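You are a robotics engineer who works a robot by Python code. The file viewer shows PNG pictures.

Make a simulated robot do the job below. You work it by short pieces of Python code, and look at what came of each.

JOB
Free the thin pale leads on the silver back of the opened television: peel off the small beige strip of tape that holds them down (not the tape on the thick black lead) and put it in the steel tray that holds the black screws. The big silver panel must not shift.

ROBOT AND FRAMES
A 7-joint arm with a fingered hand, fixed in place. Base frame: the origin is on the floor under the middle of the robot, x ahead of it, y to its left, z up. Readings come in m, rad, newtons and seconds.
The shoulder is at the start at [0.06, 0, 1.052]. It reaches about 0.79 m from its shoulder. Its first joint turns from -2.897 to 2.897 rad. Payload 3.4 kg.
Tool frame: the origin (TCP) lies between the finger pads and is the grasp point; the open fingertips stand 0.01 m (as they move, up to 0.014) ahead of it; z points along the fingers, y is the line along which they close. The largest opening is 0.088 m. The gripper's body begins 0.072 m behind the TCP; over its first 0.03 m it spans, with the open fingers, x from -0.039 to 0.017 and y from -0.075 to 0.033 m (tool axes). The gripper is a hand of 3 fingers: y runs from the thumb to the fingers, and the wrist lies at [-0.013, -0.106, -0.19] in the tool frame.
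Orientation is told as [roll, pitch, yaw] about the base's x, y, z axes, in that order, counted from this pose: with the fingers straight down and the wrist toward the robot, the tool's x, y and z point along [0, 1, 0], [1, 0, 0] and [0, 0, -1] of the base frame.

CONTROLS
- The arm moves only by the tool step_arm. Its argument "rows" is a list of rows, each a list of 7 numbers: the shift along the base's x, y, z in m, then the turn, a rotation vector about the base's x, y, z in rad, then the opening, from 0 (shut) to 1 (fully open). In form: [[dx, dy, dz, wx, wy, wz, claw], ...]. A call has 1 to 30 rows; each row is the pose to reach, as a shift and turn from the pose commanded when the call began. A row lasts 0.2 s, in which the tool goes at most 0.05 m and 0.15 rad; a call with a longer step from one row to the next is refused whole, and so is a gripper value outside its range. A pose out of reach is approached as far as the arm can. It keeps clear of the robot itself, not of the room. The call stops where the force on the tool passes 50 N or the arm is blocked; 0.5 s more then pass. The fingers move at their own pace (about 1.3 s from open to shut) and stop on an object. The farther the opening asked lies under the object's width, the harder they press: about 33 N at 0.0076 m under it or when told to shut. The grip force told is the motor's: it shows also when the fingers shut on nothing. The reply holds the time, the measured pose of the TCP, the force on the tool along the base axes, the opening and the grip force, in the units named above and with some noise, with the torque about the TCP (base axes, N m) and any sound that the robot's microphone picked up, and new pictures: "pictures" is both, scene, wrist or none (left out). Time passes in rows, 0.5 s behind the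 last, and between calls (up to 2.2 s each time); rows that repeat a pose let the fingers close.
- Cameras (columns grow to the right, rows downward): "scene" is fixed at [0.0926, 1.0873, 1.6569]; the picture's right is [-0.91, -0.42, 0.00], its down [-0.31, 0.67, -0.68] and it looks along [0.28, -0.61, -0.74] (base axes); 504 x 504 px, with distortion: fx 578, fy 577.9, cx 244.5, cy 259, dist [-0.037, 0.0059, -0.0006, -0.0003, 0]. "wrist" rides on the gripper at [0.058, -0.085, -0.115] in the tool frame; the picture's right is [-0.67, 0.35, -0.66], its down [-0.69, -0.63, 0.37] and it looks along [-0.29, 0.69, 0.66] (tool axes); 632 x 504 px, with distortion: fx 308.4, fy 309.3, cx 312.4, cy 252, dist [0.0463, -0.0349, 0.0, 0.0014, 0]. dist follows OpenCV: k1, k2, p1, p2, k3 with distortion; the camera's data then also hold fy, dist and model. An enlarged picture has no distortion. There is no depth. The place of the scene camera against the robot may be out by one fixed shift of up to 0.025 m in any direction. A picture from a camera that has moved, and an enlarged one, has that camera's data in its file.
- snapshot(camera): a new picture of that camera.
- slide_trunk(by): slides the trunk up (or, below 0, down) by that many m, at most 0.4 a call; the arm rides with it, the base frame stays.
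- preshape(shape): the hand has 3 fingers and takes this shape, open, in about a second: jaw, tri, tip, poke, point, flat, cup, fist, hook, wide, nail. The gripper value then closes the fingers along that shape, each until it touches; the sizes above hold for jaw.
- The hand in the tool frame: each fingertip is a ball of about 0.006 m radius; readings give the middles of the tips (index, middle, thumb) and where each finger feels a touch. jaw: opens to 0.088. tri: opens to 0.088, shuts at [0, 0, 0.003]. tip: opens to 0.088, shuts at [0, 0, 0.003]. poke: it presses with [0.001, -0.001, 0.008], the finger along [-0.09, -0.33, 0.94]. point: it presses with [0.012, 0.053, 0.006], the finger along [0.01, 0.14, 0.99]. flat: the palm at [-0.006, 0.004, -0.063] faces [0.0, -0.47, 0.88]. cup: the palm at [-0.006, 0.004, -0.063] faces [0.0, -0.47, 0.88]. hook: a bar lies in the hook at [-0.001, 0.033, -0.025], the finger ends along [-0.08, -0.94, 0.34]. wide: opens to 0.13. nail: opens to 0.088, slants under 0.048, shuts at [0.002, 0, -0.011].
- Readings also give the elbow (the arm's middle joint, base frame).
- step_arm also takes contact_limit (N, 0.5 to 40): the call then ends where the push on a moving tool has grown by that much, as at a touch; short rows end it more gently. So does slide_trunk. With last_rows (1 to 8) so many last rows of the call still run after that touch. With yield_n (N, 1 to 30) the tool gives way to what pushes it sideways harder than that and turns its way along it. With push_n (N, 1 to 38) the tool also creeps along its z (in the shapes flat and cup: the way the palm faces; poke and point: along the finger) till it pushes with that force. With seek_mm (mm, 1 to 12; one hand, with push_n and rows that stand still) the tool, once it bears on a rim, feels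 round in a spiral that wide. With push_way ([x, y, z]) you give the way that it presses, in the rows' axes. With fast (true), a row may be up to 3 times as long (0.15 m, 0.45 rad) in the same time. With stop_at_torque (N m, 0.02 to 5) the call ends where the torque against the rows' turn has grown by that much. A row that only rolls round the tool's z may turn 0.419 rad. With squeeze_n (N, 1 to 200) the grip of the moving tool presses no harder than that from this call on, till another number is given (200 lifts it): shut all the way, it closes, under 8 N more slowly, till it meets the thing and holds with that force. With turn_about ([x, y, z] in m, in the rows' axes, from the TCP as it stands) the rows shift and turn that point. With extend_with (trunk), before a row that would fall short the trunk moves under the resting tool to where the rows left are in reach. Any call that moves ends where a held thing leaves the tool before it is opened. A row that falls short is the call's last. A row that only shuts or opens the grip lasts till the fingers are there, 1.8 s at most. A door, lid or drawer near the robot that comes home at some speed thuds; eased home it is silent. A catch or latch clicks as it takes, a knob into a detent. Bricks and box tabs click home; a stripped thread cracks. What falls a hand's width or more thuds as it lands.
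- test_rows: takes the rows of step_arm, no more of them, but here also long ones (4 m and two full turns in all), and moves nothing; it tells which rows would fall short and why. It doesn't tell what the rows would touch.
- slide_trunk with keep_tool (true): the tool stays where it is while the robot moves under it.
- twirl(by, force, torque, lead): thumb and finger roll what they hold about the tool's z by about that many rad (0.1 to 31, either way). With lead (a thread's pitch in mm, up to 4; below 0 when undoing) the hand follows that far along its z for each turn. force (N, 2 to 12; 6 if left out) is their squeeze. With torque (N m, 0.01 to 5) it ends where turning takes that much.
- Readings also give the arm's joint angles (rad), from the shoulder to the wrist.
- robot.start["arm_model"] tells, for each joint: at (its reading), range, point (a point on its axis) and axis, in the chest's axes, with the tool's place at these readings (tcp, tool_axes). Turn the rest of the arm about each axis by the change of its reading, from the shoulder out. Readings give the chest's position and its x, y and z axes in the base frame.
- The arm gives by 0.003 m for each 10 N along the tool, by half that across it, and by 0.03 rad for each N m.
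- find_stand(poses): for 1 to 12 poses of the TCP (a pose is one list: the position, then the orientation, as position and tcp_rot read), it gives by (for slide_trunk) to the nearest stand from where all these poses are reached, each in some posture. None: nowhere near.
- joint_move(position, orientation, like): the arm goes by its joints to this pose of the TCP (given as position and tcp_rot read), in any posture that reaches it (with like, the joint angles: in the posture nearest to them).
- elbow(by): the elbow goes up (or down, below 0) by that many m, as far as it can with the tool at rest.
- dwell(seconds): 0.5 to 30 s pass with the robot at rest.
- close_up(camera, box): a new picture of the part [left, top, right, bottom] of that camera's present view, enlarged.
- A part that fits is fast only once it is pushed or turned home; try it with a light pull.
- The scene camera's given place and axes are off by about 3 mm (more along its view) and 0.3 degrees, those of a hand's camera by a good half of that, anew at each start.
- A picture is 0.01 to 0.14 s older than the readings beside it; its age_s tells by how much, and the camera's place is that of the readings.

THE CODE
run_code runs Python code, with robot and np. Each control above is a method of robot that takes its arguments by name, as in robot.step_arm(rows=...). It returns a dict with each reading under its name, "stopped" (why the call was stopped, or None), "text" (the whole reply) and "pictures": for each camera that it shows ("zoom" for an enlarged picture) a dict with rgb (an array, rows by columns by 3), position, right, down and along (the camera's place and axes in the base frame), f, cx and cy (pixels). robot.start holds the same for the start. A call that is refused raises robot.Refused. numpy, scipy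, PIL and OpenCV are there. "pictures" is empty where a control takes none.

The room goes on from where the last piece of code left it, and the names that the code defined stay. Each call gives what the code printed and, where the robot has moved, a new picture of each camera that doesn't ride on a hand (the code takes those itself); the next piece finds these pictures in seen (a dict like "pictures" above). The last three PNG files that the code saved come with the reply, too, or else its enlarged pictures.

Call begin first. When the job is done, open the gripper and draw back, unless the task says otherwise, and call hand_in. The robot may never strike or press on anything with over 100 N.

Request:
begin()

```text
The code runs in /workdir/runs/start0.
time: 0.0
position: [0.4427, 0.1272, 1.0858]
tcp_rot: [0.001, 0.0, 0.0]
contact_force: [0.0, 0.9, 0.6]
torque: [0.03, 0.03, -0.01]
width: 0.0879
grasp_force: 0.1
shape: jaw
fingertips: [[0.0051, 0.0486, 0.0019], [-0.0086, 0.0504, 0.0029], [0.0002, -0.0498, 0.0012]]
joint angles: [-0.237, -0.169, 0.136, 1.972, -0.298, 0.75, 0.538]
elbow: [0.0494, 0.0013, 1.3155]
trunk travel left (down, up): [-0.525, 0.065]
chest position: [-0.0006, 0.0002, 1.0515]
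chest axes: [[1.0, 0.0, 0.0006], [0.0, 1.0, -0.0007], [-0.0006, 0.0007, 1.0]]
at 0 s; pictures: scene
```

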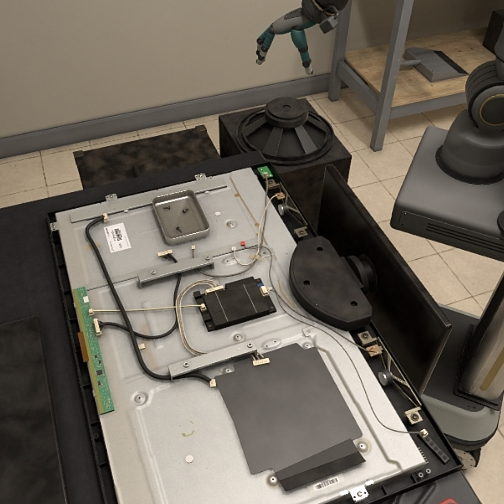

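```python
print(robot.start.keys())
print(robot.start['arm_model'])
for k,v in robot.start['pictures'].items(): print(k,{a:b for a,b in v.items() if a!='rgb'})
from PIL import Image
def save(p,name): Image.fromarray(np.asarray(p['rgb']).astype('uint8')).save(name)
r=robot.close_up(camera='scene',box=[130,170,330,370]); save(r['pictures']['zoom'],'a.png'); print(r['pictures']['zoom']['rgb'].shape)
r=robot.close_up(camera='scene',box=[60,250,260,450]); save(r['pictures']['zoom'],'b.png')
r=robot.snapshot(camera='wrist'); save(r['pictures']['wrist'],'c.png'); print({a:b for a,b in r['pictures']['wrist'].items() if a!='rgb'})
```

```text
dict_keys(['stopped', 'text', 'time', 'position', 'tcp_rot', 'contact_force', 'torque', 'width', 'grasp_force', 'shape', 'fingertips', 'joint angles', 'elbow', 'trunk travel left (down, up)', 'chest position', 'chest axes', 'pictures', 'arm_model'])
{'at': [-0.23789, -0.17, 0.13683, 1.97205, -0.29828, 0.75136, 0.53721], 'range': [[-2.86234, 2.86234], [-1.46608, 2.05949], [-2.56563, 2.56563], [0.03491, 2.56563], [-2.86234, 2.86234], [-2.00713, 2.00713], [-3.00197, 3.00197]], 'point': [[0.0605, -0.0006, -0.1532], [0.0606, -0.0007, 0.0003], [0.0478, -0.0039, 0.0773], [0.0493, 0.0011, 0.2627], [0.1467, 0.0394, 0.2731], [0.3385, 0.1132, 0.2243], [0.3806, 0.1133, 0.1684]], 'axis': [[-0.0006, 0.0007, -1.0], [-0.2357, 0.9718, 0.0008], [-0.1639, -0.0406, 0.9856], [-0.364, 0.9311, -0.0222], [0.908, 0.3495, -0.2309], [-0.4088, 0.8594, -0.3071], [0.6014, 0.0006, -0.7989]], 'slides': [False, False, False, False, False, False, False], 'tcp': [0.4443, 0.1261, 0.0344], 'tool_axes': [[0.0, 1.0, 0.0008], [1.0, 0.0, -0.0005], [-0.0005, 0.0008, -1.0]]}
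scene {'position': array([0.0926, 1.0873, 1.6569]), 'right': array([-0.9089, -0.4169,  0.    ]), 'down': array([-0.3071,  0.6694, -0.6764]), 'along': array([ 0.282 , -0.6148, -0.7365]), 'f': 578.0, 'cx': 244.5, 'cy': 259.0, 'fy': 577.9, 'dist': array([-0.037 ,  0.0059, -0.0006, -0.0003,  0.    ]), 'model': 'radial', 'age_s': 0.117}
wrist {'position': array([0.3574, 0.1866, 1.2023]), 'right': array([ 0.3497, -0.6685,  0.6565]), 'down': array([-0.6292, -0.6867, -0.3642]), 'along': array([ 0.6942, -0.2857, -0.6606]), 'f': 308.4, 'cx': 312.4, 'cy': 252.0, 'fy': 309.3, 'dist': array([ 0.0463, -0.0349,  0.    ,  0.0014,  0.    ]), 'model': 'radial', 'age_s': 0.047}
(504, 504, 3)
{'position': array([0.3574, 0.1866, 1.2023]), 'right': array([ 0.3497, -0.6685,  0.6565]), 'down': array([-0.6292, -0.6867, -0.3642]), 'along': array([ 0.6942, -0.2857, -0.6606]), 'f': 308.4, 'cx': 312.4, 'cy': 252.0, 'fy': 309.3, 'dist': array([ 0.0463, -0.0349,  0.    ,  0.0014,  0.    ]), 'model': 'radial', 'age_s': 0.047}
at 0 s; pictures: a.png, b.png, c.png
```

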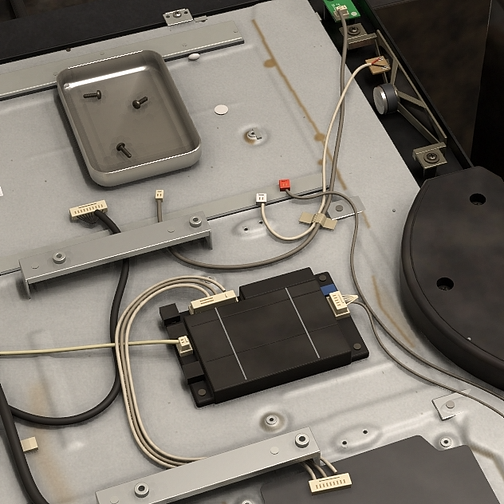

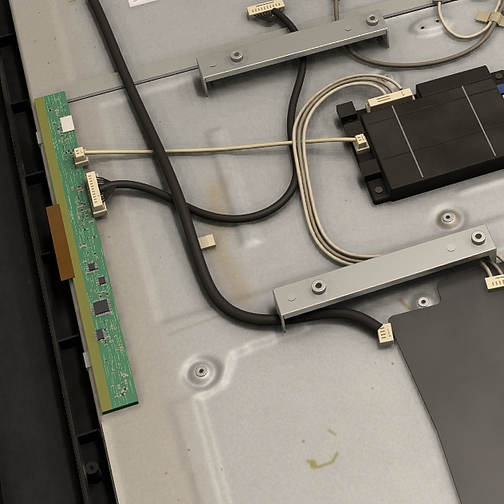

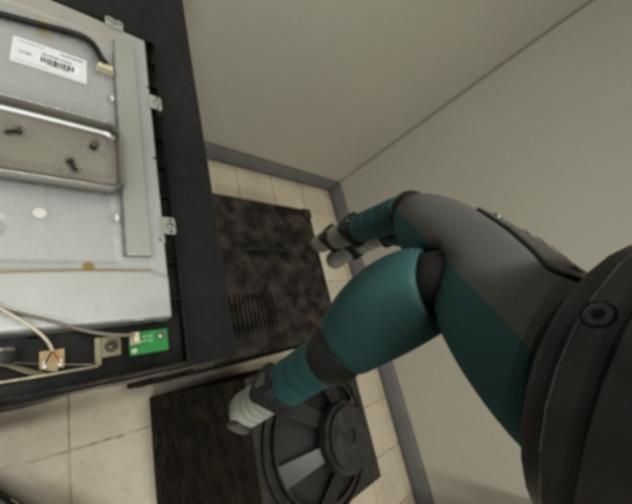

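```python
r=robot.close_up(camera='scene',box=[226,227,286,287]); save(r['pictures']['zoom'],'a.png'); print({a:b for a,b in r['pictures']['zoom'].items() if a!='rgb'})
r=robot.close_up(camera='scene',box=[75,190,135,250]); save(r['pictures']['zoom'],'b.png')
r=robot.close_up(camera='scene',box=[112,317,172,377]); save(r['pictures']['zoom'],'c.png')
```

```text
{'position': array([0.0926, 1.0873, 1.6569]), 'right': array([-0.9089, -0.4169,  0.    ]), 'down': array([-0.3071,  0.6694, -0.6764]), 'along': array([ 0.282 , -0.6148, -0.7365]), 'f': 4853.2, 'cx': 155.0, 'cy': 268.5, 'age_s': 0.117}
at 0 s; pictures: a.png, b.png, c.png
```

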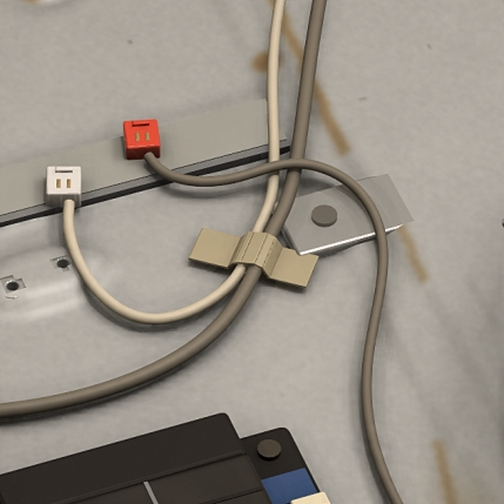

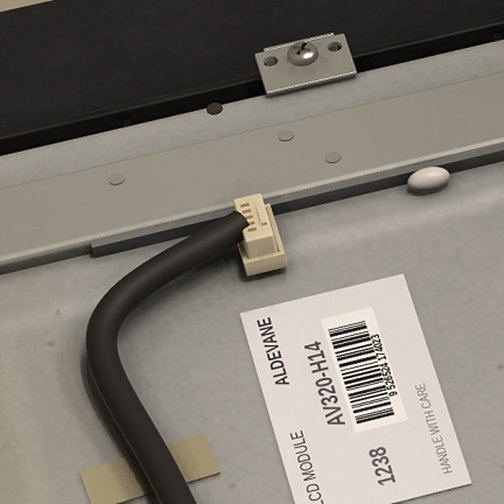

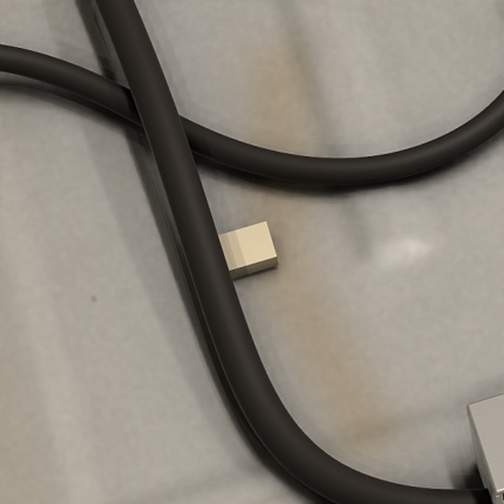

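```python
import cv2
from scipy.spatial.transform import Rotation as Rot
def ray(p,u,v):
    fy=p.get('fy',p['f'])
    K=np.array([[p['f'],0,p['cx']],[0,fy,p['cy']],[0,0,1.]])
    d=np.array(p.get('dist',np.zeros(5)),float)
    x,y=cv2.undistortPoints(np.array([[[u,v]]],float),K,d)[0,0]
    w=x*np.array(p['right'])+y*np.array(p['down'])+np.array(p['along'])
    return np.array(p['position'],float),w/np.linalg.norm(w)
def tri(*rays):
    A=np.zeros((3,3));b=np.zeros(3)
    for o,d in rays:
        M=np.eye(3)-np.outer(d,d);A+=M;b+=M@o
    X=np.linalg.solve(A,b)
    return X,[float(np.linalg.norm(np.cross(X-o,d))) for o,d in rays]
def onz(r,z):
    o,d=r;return o+d*(z-o[2])/d[2]
def proj(p,X):
    X=np.array(X,float)-p['position']
    c=np.array([X@p['right'],X@p['down'],X@p['along']])
    fy=p.get('fy',p['f'])
    K=np.array([[p['f'],0,p['cx']],[0,fy,p['cy']],[0,0,1.]])
    return cv2.projectPoints(c[None],np.zeros(3),np.zeros(3),K,np.array(p.get('dist',np.zeros(5)),float))[0][0,0]
np.set_printoptions(precision=4,suppress=True)
S0=robot.start['pictures']['scene']
W0=robot.snapshot(camera='wrist')['pictures']['wrist']
def sz(u,v): return (130+u*200/504,170+v*200/504)
for a,b in [(sz(221,109),(40,213)),(sz(376,64),(51,359)),((105,218),(104,68)),(sz(177,16),(169,226))]:
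    print(tri(ray(S0,*a),ray(W0,*b)))
```

```text
(array([0.5075, 0.3067, 0.8334]), [0.004766263604980611, 0.00476626360498067])
(array([0.4132, 0.1987, 0.8328]), [0.004453942693326692, 0.004453942693326722])
(array([0.709 , 0.4218, 0.8363]), [0.0062138308393733565, 0.006213830839373425])
(array([0.5943, 0.2185, 0.8349]), [0.005612232542054655, 0.005612232542054565])
at 0 s; pictures: none, as the robot has not moved
```

```python
def z6(u,v): return (226+u*60/504,227+v*60/504)
for n,px in [('L',z6(196,245)),('R',z6(314,273)),('mid',z6(256,250)),('tray',sz(128,120))]:
    print(n,onz(ray(S0,*px),0.83))
R0=np.array([[0,1,0],[1,0,0],[0,0,-1.]]).T
def Rof(rpy): return Rot.from_euler('xyz',rpy).as_matrix()@R0
st=dict(robot.start)
print(Rof(st['tcp_rot']))
for yaw in [0,0.4,0.8,1.2,1.57,-0.4,-0.8]:
    print(yaw,robot.find_stand(poses=[[0.43,0.39,0.835,0,0,yaw],[0.43,0.39,0.95,0,0,yaw],[0.6,0.35,0.86,0,0,yaw]])['text'])
```

```text
L [0.4038 0.3863 0.83  ]
R [0.3754 0.383  0.83  ]
mid [0.3905 0.3819 0.83  ]
tray [0.5784 0.3461 0.83  ]
[[ 0.     1.     0.   ]
 [ 1.     0.     0.001]
 [ 0.001  0.    -1.   ]]
0 by: None
0.4 by: 0.0
0.8 by: 0.0
1.2 by: None
1.57 by: None
-0.4 by: None
-0.8 by: None
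at 0 s; pictures: scene
```

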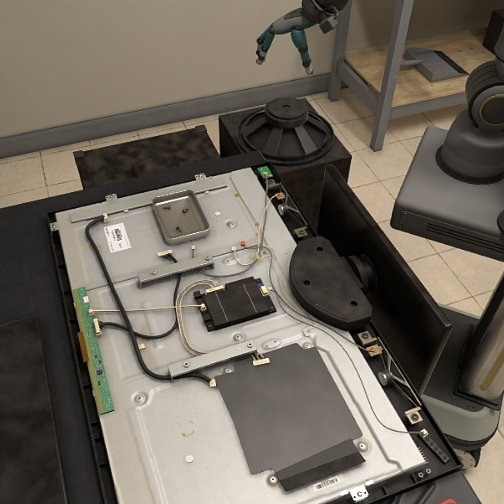

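```python
for yaw in [-1.57,-1.2,-0.8,-0.4,0,0.4,0.8,1.2,1.57,2.0]:
    print(yaw,[robot.find_stand(poses=[p+[0,0,yaw]])['text'] for p in ([0.39,0.383,0.835],[0.39,0.383,0.95],[0.57,0.35,0.87])])
```

```text
-1.57 ['by: None', 'by: None', 'by: None']
-1.2 ['by: None', 'by: None', 'by: None']
-0.8 ['by: 0.0', 'by: 0.0', 'by: None']
-0.4 ['by: 0.0', 'by: 0.0', 'by: None']
0 ['by: 0.0', 'by: 0.0', 'by: 0.0']
0.4 ['by: 0.0', 'by: 0.0', 'by: 0.0']
0.8 ['by: 0.0', 'by: 0.0', 'by: 0.0']
1.2 ['by: 0.0', 'by: 0.0', 'by: 0.0']
1.57 ['by: 0.0', 'by: 0.0', 'by: None']
2.0 ['by: 0.0', 'by: 0.0', 'by: None']
at 0 s; pictures: scene
```

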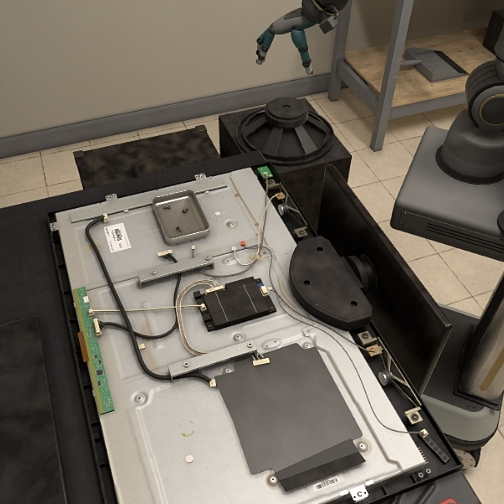

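```python
def state():
    global st
    return st
def upd(r,show=True):
    global st
    st=r
    if show: print('t',r['time'],'stop',r['stopped'],'pos',np.array(r['position']),'rot',np.array(r['tcp_rot']),'F',r['contact_force'],'T',r['torque'],'w',r['width'],'g',r['grasp_force'])
    return r
cmdP=np.array(st['position'],float); cmdR=Rof([0,0,0]); claw=1.0
def rows_to(P,R,c,step=0.03,ang=0.1,hold=0,P0=None,Rs=None):
    P0=cmdP if P0 is None else P0; Rs=cmdR if Rs is None else Rs
    d=np.array(P)-P0; rv=Rot.from_matrix(R@Rs.T).as_rotvec()
    n=int(max(1,np.ceil(np.linalg.norm(d)/step),np.ceil(np.linalg.norm(rv)/ang)))
    rows=[list(d*(i+1)/n)+list(rv*(i+1)/n)+[c] for i in range(n)]
    rows+= [rows[-1]]*hold
    return [[float(x) for x in r] for r in rows]
def go(P=None,rpy=None,c=None,step=0.03,ang=0.1,hold=0,R=None,**kw):
    global cmdP,cmdR,claw
    P=cmdP.copy() if P is None else np.array(P,float)
    if R is None: R=cmdR if rpy is None else Rof(rpy)
    c=claw if c is None else c
    rows=rows_to(P,R,c,step,ang,hold)
    r=robot.step_arm(rows=rows,**kw); upd(r); claw=c
    if r['stopped'] or 'push_n' in kw or 'yield_n' in kw:
        print(r['text']); cmdP=np.array(r['position'],float); cmdR=Rof(r['tcp_rot'])
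    else:
        cmdP=P;cmdR=R
        if np.linalg.norm(np.array(r['position'])-P)>0.003: print('OFF',r['text'])
    return r
def wsnap(name=None):
    p=robot.snapshot(camera='wrist')['pictures']['wrist']
    if name: save(p,name)
    return p
def zoom(cam,box,name=None):
    p=robot.close_up(camera=cam,box=[int(round(b)) for b in box])['pictures']['zoom']
    if name: save(p,name)
    return p
def zoomat(cam,X,half,name=None):
    p=robot.snapshot(camera=cam)['pictures'][cam]
    u,v=proj(p,X); H,W=p['rgb'].shape[:2]
    hw=half*W/H
    u=min(max(u,hw),W-hw); v=min(max(v,half),H-half)
    return zoom(cam,[u-hw,v-half,u+hw,v+half],name)
r=go([0.40,0.35,1.0],[0,0,0.5]); print(r['text'])
W1=wsnap('a.png')
T=np.array([0.39,0.383,0.83])
Z1=zoomat('wrist',T,45,'b.png')
```

```text
t 3.0 stop None pos [0.4    0.348  1.0003] rot [0.002 0.004 0.501] F [-1.0, -0.3, 0.3] T [0.0, -0.01, -0.03] w 0.088 g 0.0
time: 3.0
position: [0.4, 0.348, 1.0003]
tcp_rot: [0.002, 0.004, 0.501]
contact_force: [-1.0, -0.3, 0.3]
torque: [0.0, -0.01, -0.03]
width: 0.088
grasp_force: 0.0
shape: jaw
fingertips: [[0.0051, 0.0486, 0.0019], [-0.0086, 0.0504, 0.0029], [0.0002, -0.0498, 0.0012]]
joint angles: [-0.49, 0.23, 0.393, 1.817, -0.564, 0.562, 0.744]
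elbow: [0.1332, 0.0525, 1.2986]
joints allow a turn about the tool's z of: [1.92, -2.269]
trunk travel left (down, up): [-0.525, 0.065]
chest position: [-0.0005, 0.0006, 1.0515]
chest axes: [[1.0, 0.0, 0.0004], [0.0, 1.0, -0.001], [-0.0004, 0.001, 1.0]]
at 3 s; pictures: scene, a.png, b.png
```

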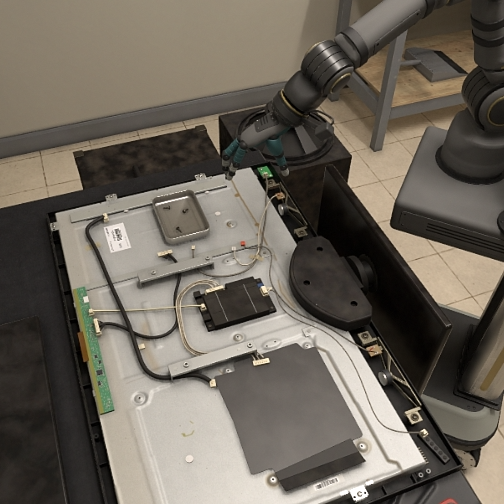

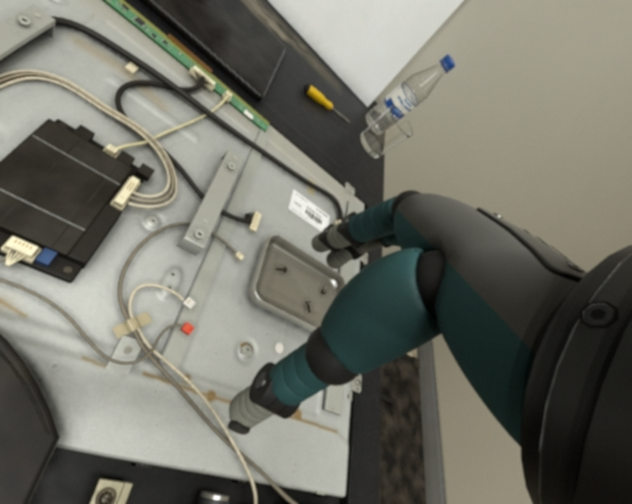

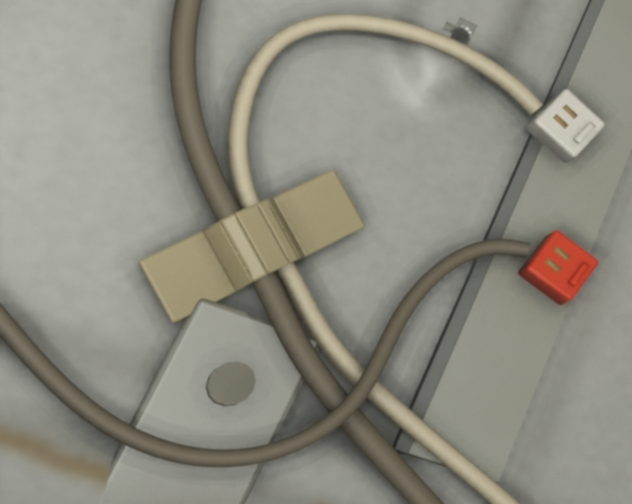

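```python
r=go([0.42,0.40,0.92],[0,0,0.5],hold=2)
Z2=zoomat('wrist',T,45,'a.png')
r=go([0.38,0.33,0.92],[0,0,1.4],hold=2)
Z3=zoomat('wrist',T,45,'b.png')
W3=wsnap('c.png')
```

```text
t 4.4 stop None pos [0.4209 0.3998 0.9207] rot [0.002 0.001 0.499] F [0.2, 0.1, -0.4] T [0.0, 0.01, -0.01] w 0.088 g 0.1
t 7.4 stop None pos [0.3812 0.3296 0.9207] rot [-0.006  0.001  1.397] F [0.5, 0.0, 0.2] T [0.0, 0.01, 0.03] w 0.088 g 0.1
at 7 s; pictures: scene, a.png, b.png, c.png
```

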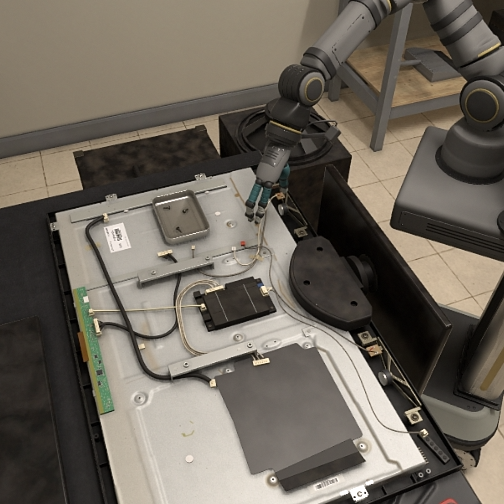

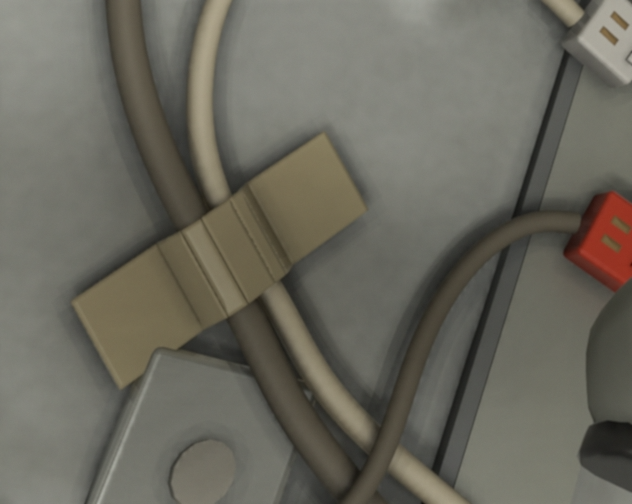

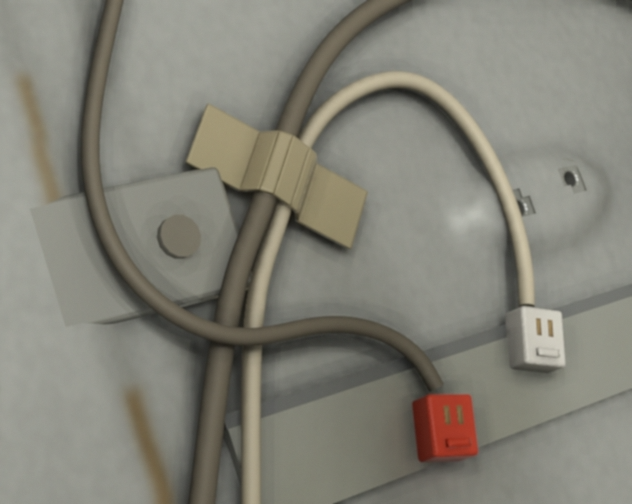

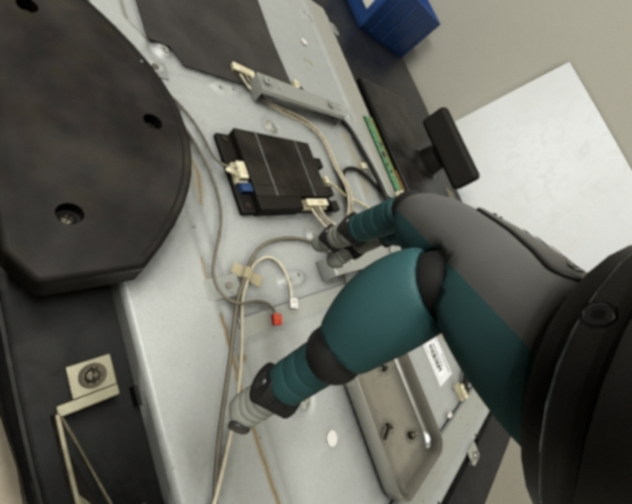

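```python
SZ=zoom('scene',[226,227,286,287],'a.png')
pts={'A':[(333,170),(324,133),(367,192),(189,258)],
'B':[(365,225),(367,208),(351,249),(203,227)],
'C':[(139,262),(72,303),(208,104),(306,291)],
'D':[(174,322),(121,389),(187,163),(319,256)],
'A2':[(274,198),(247,185),(317,164),None],
'B2':[(303,256),(291,265),(297,220),None],
'C2':[(204,231),(158,244),(258,131),None],
'D2':[(238,290),(203,329),(240,189),None],
'tabcorner':[(202,299),(158,348),(216,169),(300,252)],
'rivet':[(231,383),(203,472),(179,236),(324,215)],
'hole':[(461,33),None,(522,205),(63,263)]}
for k,v in pts.items():
    rs=[ray(p,*q) for p,q in zip([Z1,Z2,Z3],v[:3]) if q]
    X,e=tri(*rs)
    print(k,X,np.array(e), (proj(SZ,X)-v[3]) if v[3] else '')
```

```text
A [0.3937 0.3938 0.8337] [0.0014 0.0004 0.0014] [33.2971 11.0318]
B [0.395  0.3844 0.8332] [0.0014 0.0003 0.0014] [30.4191 14.7052]
C [0.3665 0.3908 0.8337] [0.0014 0.0005 0.0015] [30.0097  5.6382]
D [0.3678 0.3813 0.8332] [0.0014 0.0004 0.0015] [28.0224 12.6212]
A2 [0.3848 0.3928 0.8338] [0.0015 0.0003 0.0015] 
B2 [0.3857 0.3833 0.8334] [0.0014 0.0004 0.0015] 
C2 [0.375  0.3918 0.8337] [0.0015 0.0005 0.0018] 
D2 [0.3761 0.3822 0.8336] [0.0016 0.0004 0.0016] 
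tabcorner [0.3718 0.3829 0.8335] [0.0015 0.0004 0.0016] [28.2521 15.1521]
rivet [0.3711 0.3705 0.8344] [0.0014 0.0005 0.0016] [28.3097 14.5344]
hole [0.4178 0.407  0.8358] [0.0013 0.0013] [39.8341  5.9839]
at 7 s; pictures: a.png
```

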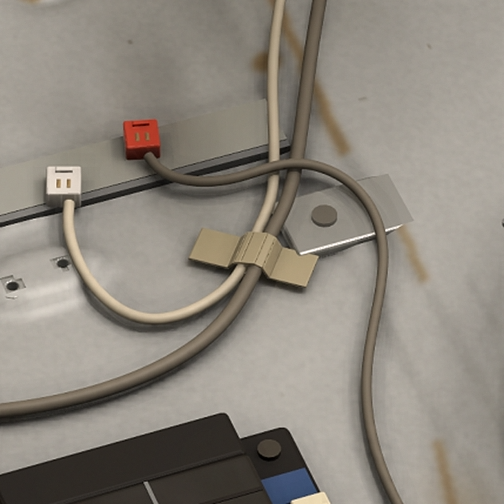

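```python
r=upd(robot.preshape(shape='nail')); print(r['text'])
for c in [0.5,0.35,0.22,0.11,0.0,0.22]:
    r=go(c=c,hold=1); print(c,r['fingertips'])
    if c in(0.22,0.0): 
        zoom('wrist',[200,220,388,370],'a.png' if c>0 else 'b.png')
zoomat('scene',np.array(st['position'])+[0,0,0.01],42,'c.png')
```

```text
t 8.3 stop None pos [0.3814 0.3295 0.9202] rot [-0.006  0.001  1.397] F [-0.2, 0.2, 0.5] T [-0.03, 0.01, -0.02] w 0.0863 g 0.1
time: 8.3
position: [0.3814, 0.3295, 0.9202]
tcp_rot: [-0.006, 0.001, 1.397]
contact_force: [-0.2, 0.2, 0.5]
torque: [-0.03, 0.01, -0.02]
width: 0.0863
grasp_force: 0.1
shape: nail
fingertips: [[0.0003, 0.0478, 0.0021], [-0.0073, -0.0027, -0.0362], [0.0002, -0.0498, 0.0012]]
joint angles: [0.351, 0.747, 1.208, 1.901, -0.529, 0.466, -0.414]
elbow: [0.2472, -0.0343, 1.2358]
trunk travel left (down, up): [-0.525, 0.065]
chest position: [-0.0002, 0.0003, 1.0515]
chest axes: [[1.0, 0.0, 0.0002], [0.0, 1.0, -0.0008], [-0.0002, 0.0008, 1.0]]
t 10.1 stop None pos [0.3814 0.3295 0.9202] rot [-0.006  0.001  1.397] F [-0.7, 0.6, 0.4] T [0.02, 0.03, 0.04] w 0.0444 g 0.1
0.5 [[-0.0002, 0.0277, -0.0115], [-0.0078, -0.0037, -0.0399], [0.0003, -0.0295, -0.0107]]
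t 11.4 stop None pos [0.3814 0.3295 0.9202] rot [-0.006  0.001  1.397] F [0.3, 0.5, -0.1] T [-0.02, -0.04, 0.02] w 0.0308 g 0.0
0.35 [[0.001, 0.0188, -0.0106], [-0.0067, -0.0032, -0.039], [0.0009, -0.0219, -0.0119]]
t 12.9 stop None pos [0.3814 0.3295 0.9202] rot [-0.006  0.001  1.397] F [-0.6, 0.4, -0.2] T [0.0, -0.01, -0.01] w 0.0189 g 0.0
0.22 [[0.0024, 0.0162, -0.0096], [-0.0064, -0.0029, -0.0398], [0.0026, -0.0161, -0.0108]]
t 14.1 stop None pos [0.3814 0.3295 0.9202] rot [-0.006  0.001  1.397] F [0.0, 0.0, 0.7] T [-0.03, -0.03, -0.02] w 0.0079 g 0.0
0.11 [[0.0028, 0.0099, -0.0109], [-0.0064, -0.0029, -0.0398], [0.0019, -0.0112, -0.0105]]
t 15.3 stop None pos [0.3814 0.3295 0.9202] rot [-0.006  0.001  1.397] F [0.7, 0.2, 0.0] T [0.02, -0.01, 0.0] w 0.0 g 33.3
0.0 [[0.0044, 0.0027, -0.0104], [-0.0079, -0.0032, -0.043], [0.0025, -0.0047, -0.0124]]
t 16.5 stop None pos [0.3814 0.3295 0.9202] rot [-0.006  0.001  1.397] F [-0.3, -0.6, -0.6] T [0.0, 0.01, 0.02] w 0.0192 g 0.1
0.22 [[0.0022, 0.0161, -0.0099], [-0.0068, -0.0034, -0.0398], [0.0012, -0.0158, -0.0123]]
at 17 s; pictures: scene, b.png, a.png, c.png
```

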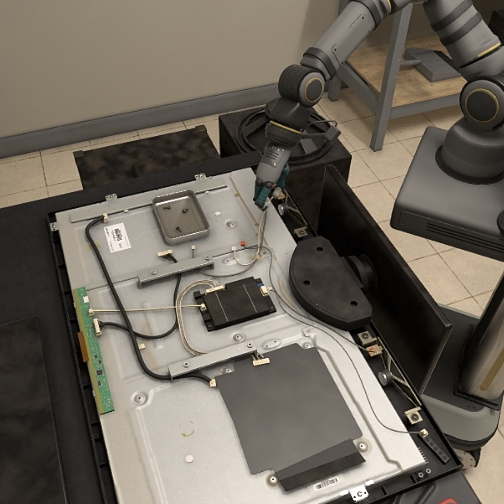

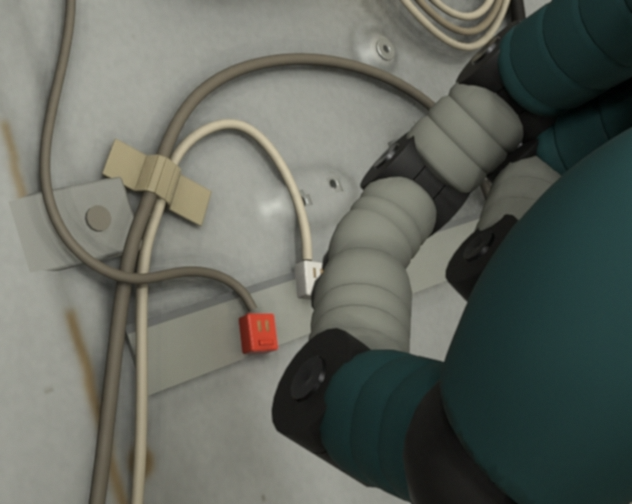

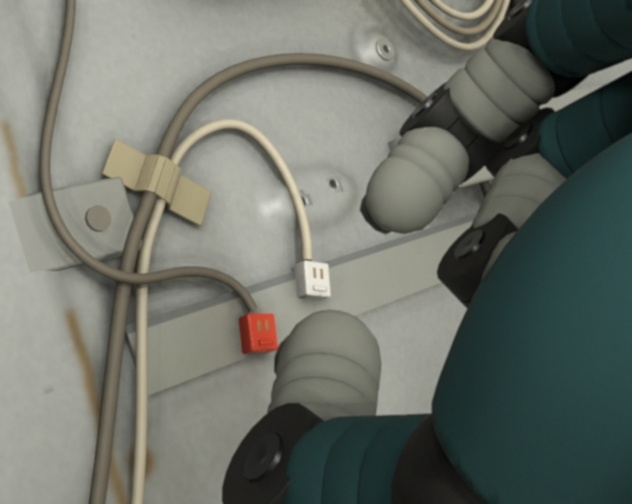

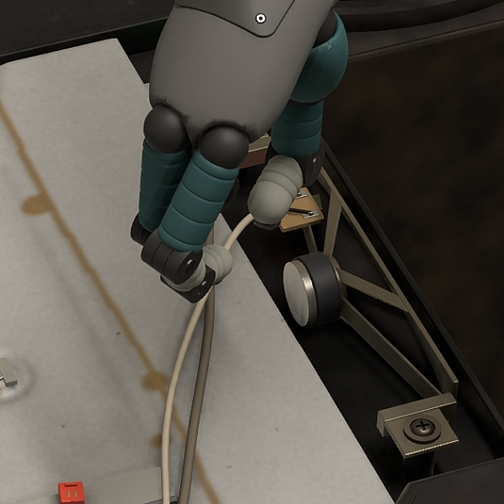

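```python
r=go([0.36,0.42,0.93],[0,0,0.2],hold=2)
Z4=zoomat('wrist',T,40,'a.png')
r=go([0.38,0.42,1.05],[0,0,0.43],hold=0)
ax=np.array([np.cos(0.43),np.sin(0.43),0])
Rt=Rot.from_rotvec(ax*0.55).as_matrix()@Rof([0,0,0.43])
print(Rt[:,2], robot.test_rows(rows=rows_to(cmdP,Rt,claw))['text'])
```

```text
t 19.4 stop None pos [0.36   0.4207 0.9307] rot [-0.004  0.001  0.201] F [0.4, 0.2, 1.0] T [-0.01, 0.01, 0.02] w 0.0193 g 0.0
t 20.9 stop None pos [0.3815 0.4212 1.051 ] rot [ 0.001 -0.001  0.428] F [0.7, 0.1, -0.4] T [0.03, 0.01, -0.02] w 0.0193 g 0.2
[-0.2179  0.4751 -0.8525] every row is in reach
fingertips at the last pose, as now bent (base frame): [[0.397, 0.423, 1.06], [0.389, 0.394, 1.081], [0.368, 0.409, 1.062]]
at 21 s; pictures: scene, a.png
```

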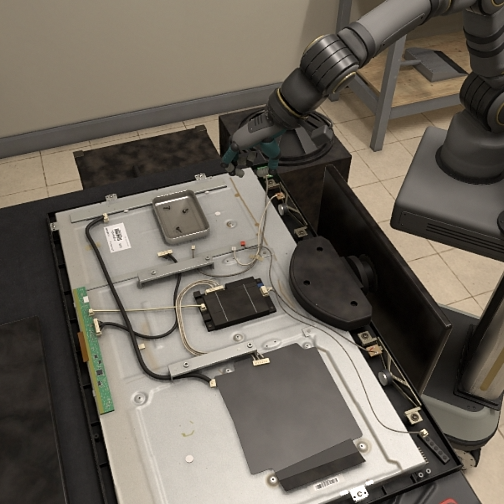

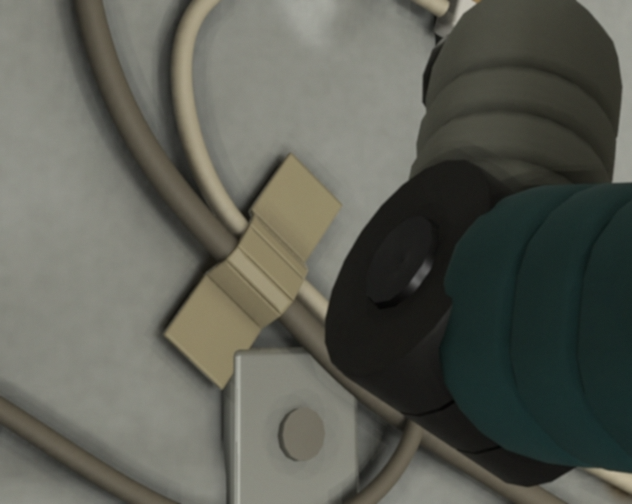

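```python
r=go([0.40,0.45,1.05],R=Rt,hold=1)
P=np.array(st['position'])
zs=[]
for i,c in enumerate([0.22,0.11,0.0]):
    r=go(c=c,hold=2); print(r['fingertips'])
    zs.append(zoomat('scene',P+Rt@[0,0,-0.015],32,'abc'[i]+'.png'))
r=go(c=0.22)
```

```text
t 22.6 stop None pos [0.4014 0.4498 1.0507] rot [0.546 0.003 0.429] F [-0.2, 0.0, -1.0] T [0.0, 0.01, 0.02] w 0.0193 g 0.1
t 23.3 stop None pos [0.4013 0.4509 1.0509] rot [0.546 0.003 0.429] F [-0.8, -0.8, -0.6] T [0.0, 0.01, 0.0] w 0.0193 g 0.1
[[0.0022, 0.0161, -0.0099], [-0.0068, -0.0034, -0.0398], [0.0012, -0.0158, -0.0123]]
t 24.7 stop None pos [0.4013 0.4509 1.0509] rot [0.546 0.003 0.429] F [-0.1, -0.2, -0.2] T [-0.02, -0.01, -0.04] w 0.0082 g 0.1
[[0.0014, 0.011, -0.0107], [-0.0083, -0.0025, -0.0392], [0.0015, -0.0117, -0.0108]]
t 26.1 stop None pos [0.4013 0.4509 1.0509] rot [0.546 0.003 0.429] F [0.9, -0.8, 0.2] T [0.02, -0.03, 0.04] w 0.0 g 32.8
[[0.0037, 0.0019, -0.0104], [-0.0075, -0.0032, -0.0436], [0.0016, -0.0036, -0.0114]]
t 27.1 stop None pos [0.4013 0.4509 1.0509] rot [0.546 0.003 0.429] F [0.1, -0.4, 0.0] T [-0.01, 0.01, 0.0] w 0.019 g 0.1
at 27 s; pictures: scene, a.png, b.png, c.png
```

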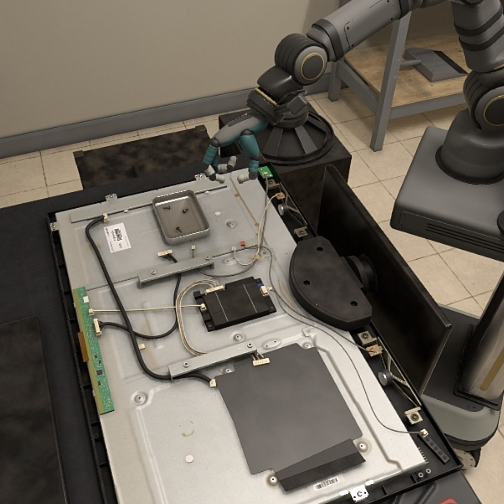

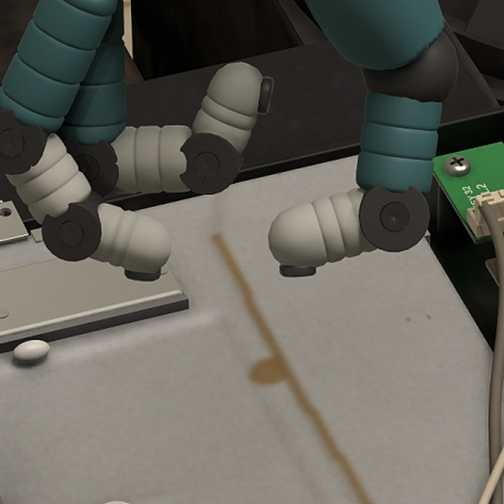

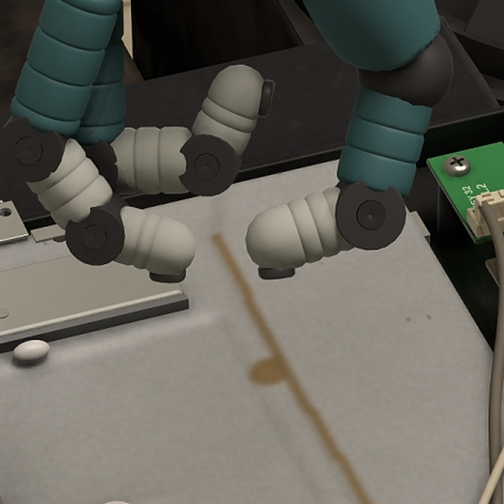

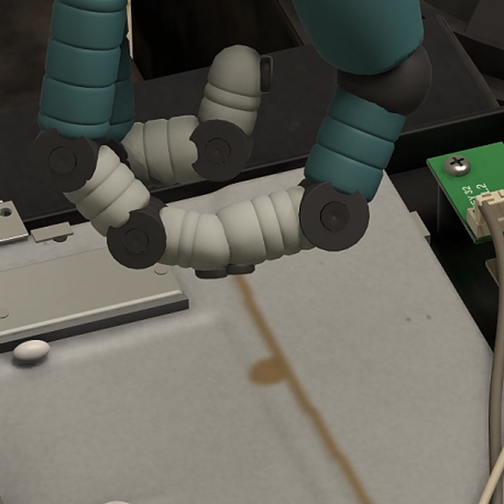

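```python
from scipy.optimize import least_squares
views=[Z1,Z2,Z3,Z4]
obs={'A':[(333,170),(324,133),(367,192),(291,152)],
'B':[(365,225),(367,208),(351,249),(342,205)],
'C':[(139,262),(72,303),(208,104),(164,334)],
'D':[(174,322),(121,389),(187,163),(223,389)],
'A2':[(274,198),(247,185),(317,164),(249,210)],
'B2':[(303,256),(291,265),(297,220),(304,261)],
'C2':[(204,231),(158,244),(258,131),(207,273)],
'D2':[(238,290),(203,329),(240,189),(263,327)],
'tab':[(202,299),(158,348),(216,169),(236,351)],
'rivet':[(231,383),(203,472),(179,236),(302,434)],
'hole':[(461,33),None,(522,205),None]}
def corr(p,x):
    q=dict(p); M=np.array([p['right'],p['down'],p['along']]).T
    U,_,Vt=np.linalg.svd(M); M=U@Vt
    q['position']=np.array(p['position'])+M@x[:3]
    M2=M@Rot.from_rotvec(x[3:6]).as_matrix()
    q['right'],q['down'],q['along']=M2.T
    return q
def resid(x):
    out=[]
    vs=[corr(p,x) for p in views]
    for k,v in obs.items():
        rs=[ray(p,*q) for p,q in zip(vs,v) if q]
        X,_=tri(*rs)
        for o,d in rs: out+=list(np.cross(X-o,d)/0.0005/3)
    return np.r_[out,x[:3]/0.002,x[3:]/0.004]
s=least_squares(resid,np.zeros(6)); print(s.x,s.cost); XC=s.x
vs=[corr(p,XC) for p in views]
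for k,v in obs.items():
    X,e=tri(*[ray(p,*q) for p,q in zip(vs,v) if q]); print(k,X,np.array(e))
```

```text
[-0.001   0.0012 -0.0016 -0.0028 -0.0034  0.0019] 3.416923127319571
A [0.3929 0.3933 0.8288] [0.0005 0.0006 0.0003 0.0006]
B [0.394  0.3836 0.8288] [0.0005 0.0004 0.0002 0.0003]
C [0.3651 0.3903 0.8289] [0.0006 0.0005 0.0004 0.0006]
D [0.3663 0.3805 0.8289] [0.0005 0.0004 0.0002 0.0003]
A2 [0.3838 0.3923 0.8287] [0.0007 0.0006 0.0004 0.0006]
B2 [0.3847 0.3826 0.8288] [0.0004 0.0005 0.0003 0.0006]
C2 [0.3738 0.3913 0.829 ] [0.0007 0.0004 0.0005 0.0006]
D2 [0.3749 0.3815 0.8291] [0.0007 0.0006 0.0003 0.0005]
tab [0.3705 0.3822 0.829 ] [0.0006 0.0004 0.0003 0.0004]
rivet [0.3696 0.3695 0.8302] [0.0006 0.0003 0.0003 0.0003]
hole [0.4175 0.4066 0.8312] [0.0002 0.0002]
at 27 s; pictures: none, as the robot has not moved
```

```python
def projN(p,X):
    X=np.array(X,float)-p['position']
    c=np.stack([X@p['right'],X@p['down'],X@p['along']],-1)
    x=c[...,0]/c[...,2];y=c[...,1]/c[...,2]
    d=p.get('dist',np.zeros(5)); r2=x*x+y*y; k=1+d[0]*r2+d[1]*r2**2+d[4]*r2**3
    xd=x*k+2*d[2]*x*y+d[3]*(r2+2*x*x); yd=y*k+d[2]*(r2+2*y*y)+2*d[3]*x*y
    return np.stack([p['f']*xd+p['cx'],p.get('fy',p['f'])*yd+p['cy']],-1)
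def ortho(p,cx,cy,half,z,n=800,grid=0.01):
    xs=cx+(np.arange(n)-n/2)*2*half/n; ys=cy-(np.arange(n)-n/2)*2*half/n
    X,Y=np.meshgrid(xs,ys); uv=projN(p,np.stack([X,Y,np.full_like(X,z)],-1)).astype('float32')
    im=cv2.remap(np.ascontiguousarray(p['rgb']).astype('uint8'),uv[...,0],uv[...,1],cv2.INTER_CUBIC)
    if grid:
        ov=im.copy()
        for g in np.arange(np.ceil((cx-half)/grid),(cx+half)/grid):
            u=int(round((g*grid-cx)/(2*half)*n+n/2)); cv2.line(ov,(u,0),(u,n),(0,120,255),1); cv2.putText(im,'%d'%round(g*grid*1000),(u+2,12),0,0.4,(0,0,255),1)
        for g in np.arange(np.ceil((cy-half)/grid),(cy+half)/grid):
            v=int(round(-(g*grid-cy)/(2*half)*n+n/2)); cv2.line(ov,(0,v),(n,v),(0,120,255),1); cv2.putText(im,'%d'%round(g*grid*1000),(2,v-2),0,0.4,(0,0,255),1)
        im=cv2.addWeighted(im,0.7,ov,0.3,0)
    return im
def sv(im,name): Image.fromarray(im).save(name)
T=np.array([0.3796,0.387,0.829])
r=go([0.43,0.39,0.97],[0,0,0.43]); r=go([0.45,0.37,0.93],hold=2)
Z5=corr(zoomat('wrist',T,110),XC)
r=go([0.36,0.36,0.93],[0,0,1.68],hold=2)
Z6=corr(zoomat('wrist',T,90),XC)
sv(ortho(Z5,0.38,0.387,0.05,0.829),'a.png'); sv(ortho(Z6,0.38,0.387,0.05,0.829),'b.png')
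print(Z5['position'],Z6['position'])
```

```text
t 28.8 stop None pos [0.43   0.3874 0.9716] rot [0.    0.001 0.434] F [0.0, 0.7, 0.1] T [0.02, 0.0, 0.02] w 0.0191 g 0.1
OFF time: 28.8
position: [0.43, 0.3874, 0.9716]
tcp_rot: [0.0, 0.001, 0.434]
contact_force: [0.0, 0.7, 0.1]
torque: [0.02, 0.0, 0.02]
width: 0.0191
grasp_force: 0.1
shape: nail
fingertips: [[0.0011, 0.015, -0.0114], [-0.0078, -0.0037, -0.0402], [0.0024, -0.0157, -0.0105]]
joint angles: [-0.73, 0.443, 0.175, 1.609, -0.627, 0.578, 0.874]
elbow: [0.1634, 0.1008, 1.2733]
joints allow a turn about the tool's z of: [1.396, -1.92]
trunk travel left (down, up): [-0.525, 0.065]
chest position: [0.0001, 0.001, 1.052]
chest axes: [[1.0, 0.0, 0.0004], [0.0, 1.0, -0.0012], [-0.0004, 0.0012, 1.0]]
t 29.6 stop None pos [0.4512 0.3693 0.9302] rot [0.002 0.003 0.434] F [0.6, 0.9, 0.2] T [-0.01, -0.04, 0.05] w 0.0191 g 0.0
t 32.9 stop None pos [0.3611 0.3605 0.9312] rot [-0.004  0.002  1.68 ] F [0.4, -1.0, 0.3] T [-0.04, 0.03, 0.0] w 0.0191 g 0.1
[0.3477 0.3847 1.0456] [0.3126 0.2663 1.0463]
at 33 s; pictures: scene, a.png, b.png
```

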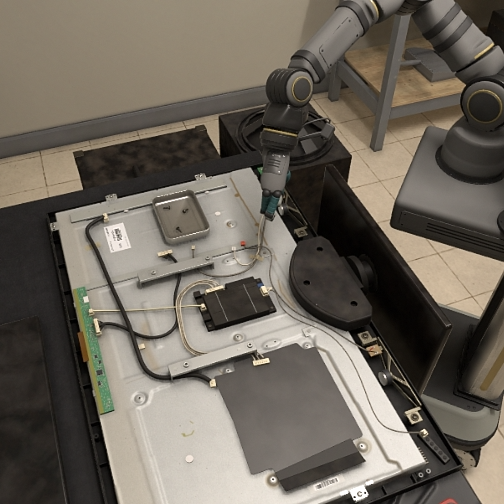

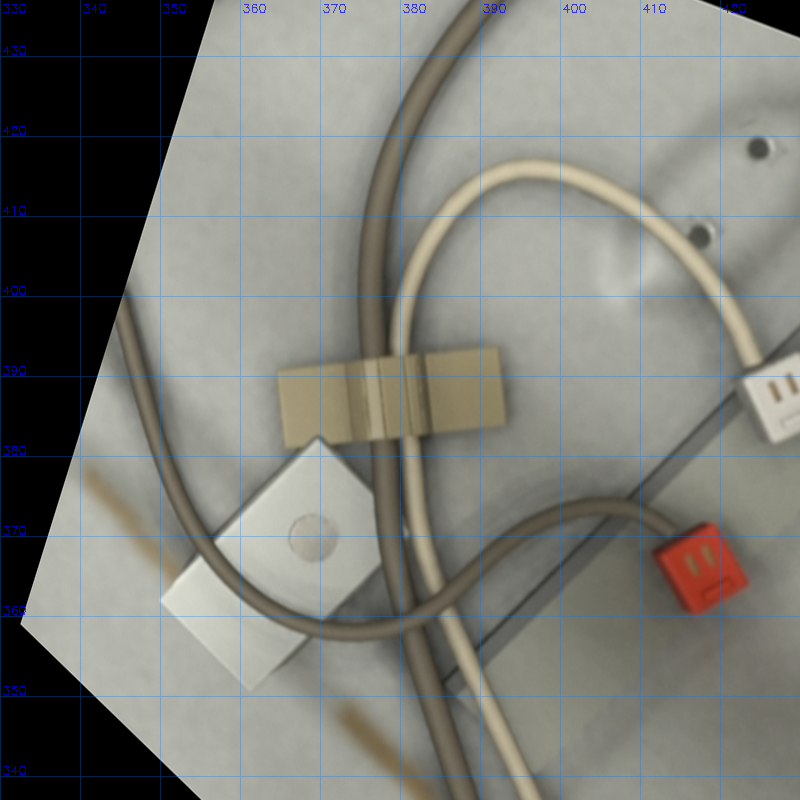

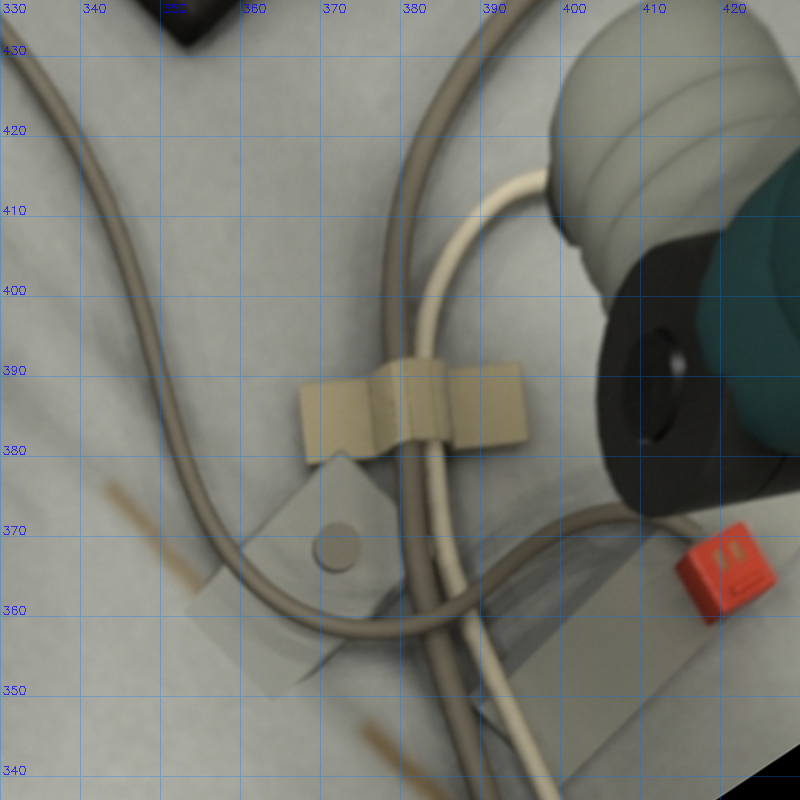

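```python
YAW=1.678
r=go([0.392,0.387,0.88],[0,0,YAW],c=0.14,hold=1)
r=go([0.392,0.387,0.846],hold=3,step=0.01,contact_limit=3)
print(r['fingertips'])
Wg=np.array([0.3895,0.388,0.829])
Z7=zoomat('wrist',Wg+[0,0,0.005],55,'a.png')
S7=zoom('scene',[222,220,282,280],'b.png')
```

```text
t 34.6 stop None pos [0.3929 0.3862 0.8822] rot [-0.002  0.002  1.68 ] F [-0.3, -0.6, 0.0] T [0.01, -0.04, 0.0] w 0.0118 g 0.0
t 36.7 stop None pos [0.3933 0.3855 0.847 ] rot [-0.002  0.001  1.677] F [-0.8, 0.8, -0.2] T [-0.02, 0.01, -0.01] w 0.0118 g 0.0
[[0.0028, 0.0126, -0.0114], [-0.0071, -0.0024, -0.0398], [0.0021, -0.0132, -0.0119]]
at 37 s; pictures: scene, a.png, b.png
```

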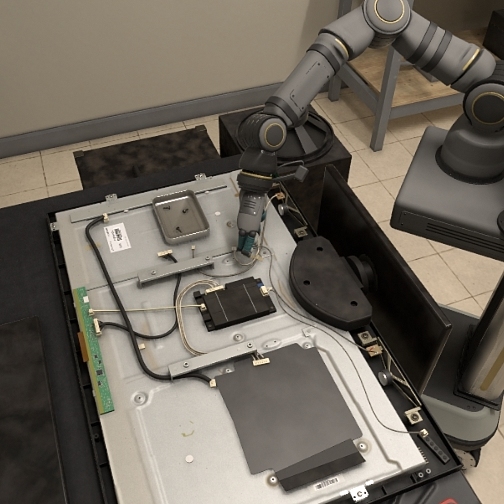

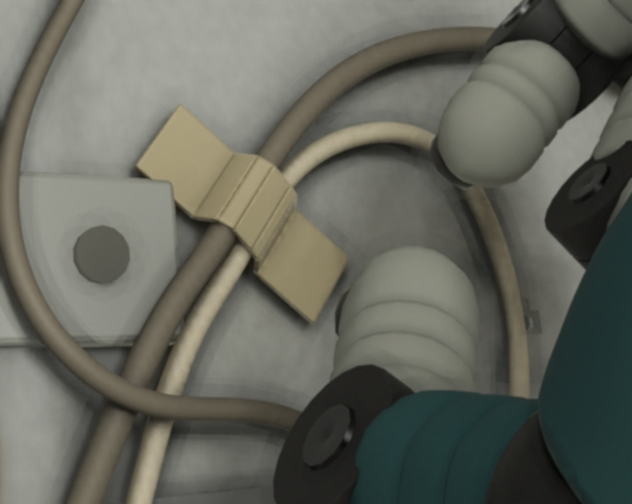

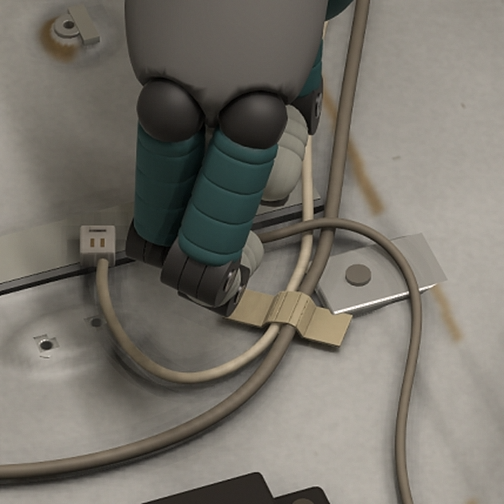

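```python
def tipsW(r=None):
    r=r or st
    R=Rof(r['tcp_rot']); return np.array(r['position'])+np.array(r['fingertips'])@R.T
print('tips',tipsW())
for nm,p in [('raw',Z7),('corr',corr(Z7,XC))]:
    print(nm,p['f'],[proj(p,t) for t in tipsW()[[0,2]]])
    print(' idx',onz(ray(p,489,133),0.858),' thumb',onz(ray(p,412,312),0.858))
    for k,q in dict(A=(347,258),B=(312,324),C=(181,105),D=(137,166),A2=(297,208),B2=(254,272)).items(): print(' ',k,onz(ray(p,*q),0.829))
    for t,rad in zip(tipsW()[[0,2]],(52,65)): print('rad',rad*((t-p['position'])@p['along'])/p['f'])
```

```text
tips [[0.3892 0.3977 0.8584]
 [0.4005 0.3839 0.8868]
 [0.3926 0.3722 0.8589]]
raw 1416.3 [array([492.7726, 135.6515]), array([410.1297, 328.1977])]
 idx [0.3888 0.3979 0.858 ]  thumb [0.3923 0.3743 0.858 ]
  A [0.3946 0.3945 0.829 ]
  B [0.3957 0.3846 0.829 ]
  C [0.3671 0.3917 0.829 ]
  D [0.3681 0.3818 0.829 ]
  A2 [0.3858 0.394  0.829 ]
  B2 [0.3863 0.3836 0.829 ]
rad 0.00560242217086395
rad 0.006174654661530615
corr 1416.3 [array([506.8575, 118.9715]), array([426.7608, 307.5615])]
 idx [0.3885 0.3947 0.858 ]  thumb [0.3919 0.3712 0.858 ]
  A [0.3943 0.3913 0.829 ]
  B [0.3954 0.3814 0.829 ]
  C [0.3669 0.3885 0.829 ]
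  D [0.3679 0.3787 0.829 ]
  A2 [0.3854 0.3908 0.829 ]
  B2 [0.386  0.3804 0.829 ]
rad 0.005661455493399545
rad 0.006251854911792613
at 37 s; pictures: none, as the robot has not moved
```

```python
r=go([0.3922,0.3895,0.832],c=0.18,hold=3,step=0.004,contact_limit=2.5)
print(r['fingertips'],tipsW())
Z8=zoomat('wrist',Wg+[0,0,0.004],55,'a.png')
S8=zoom('scene',[227,232,277,282],'b.png')
```

```text
t 38.3 stop None pos [0.3943 0.3889 0.8326] rot [-0.002  0.002  1.68 ] F [-0.4, -0.4, -0.7] T [0.01, -0.01, 0.04] w 0.0163 g 0.2
[[0.0021, 0.0139, -0.0107], [-0.0071, -0.0024, -0.0398], [0.0014, -0.0153, -0.0125]] [[0.3907 0.4025 0.8433]
 [0.4015 0.3874 0.8724]
 [0.3945 0.3736 0.8451]]
at 38 s; pictures: scene, a.png, b.png
```

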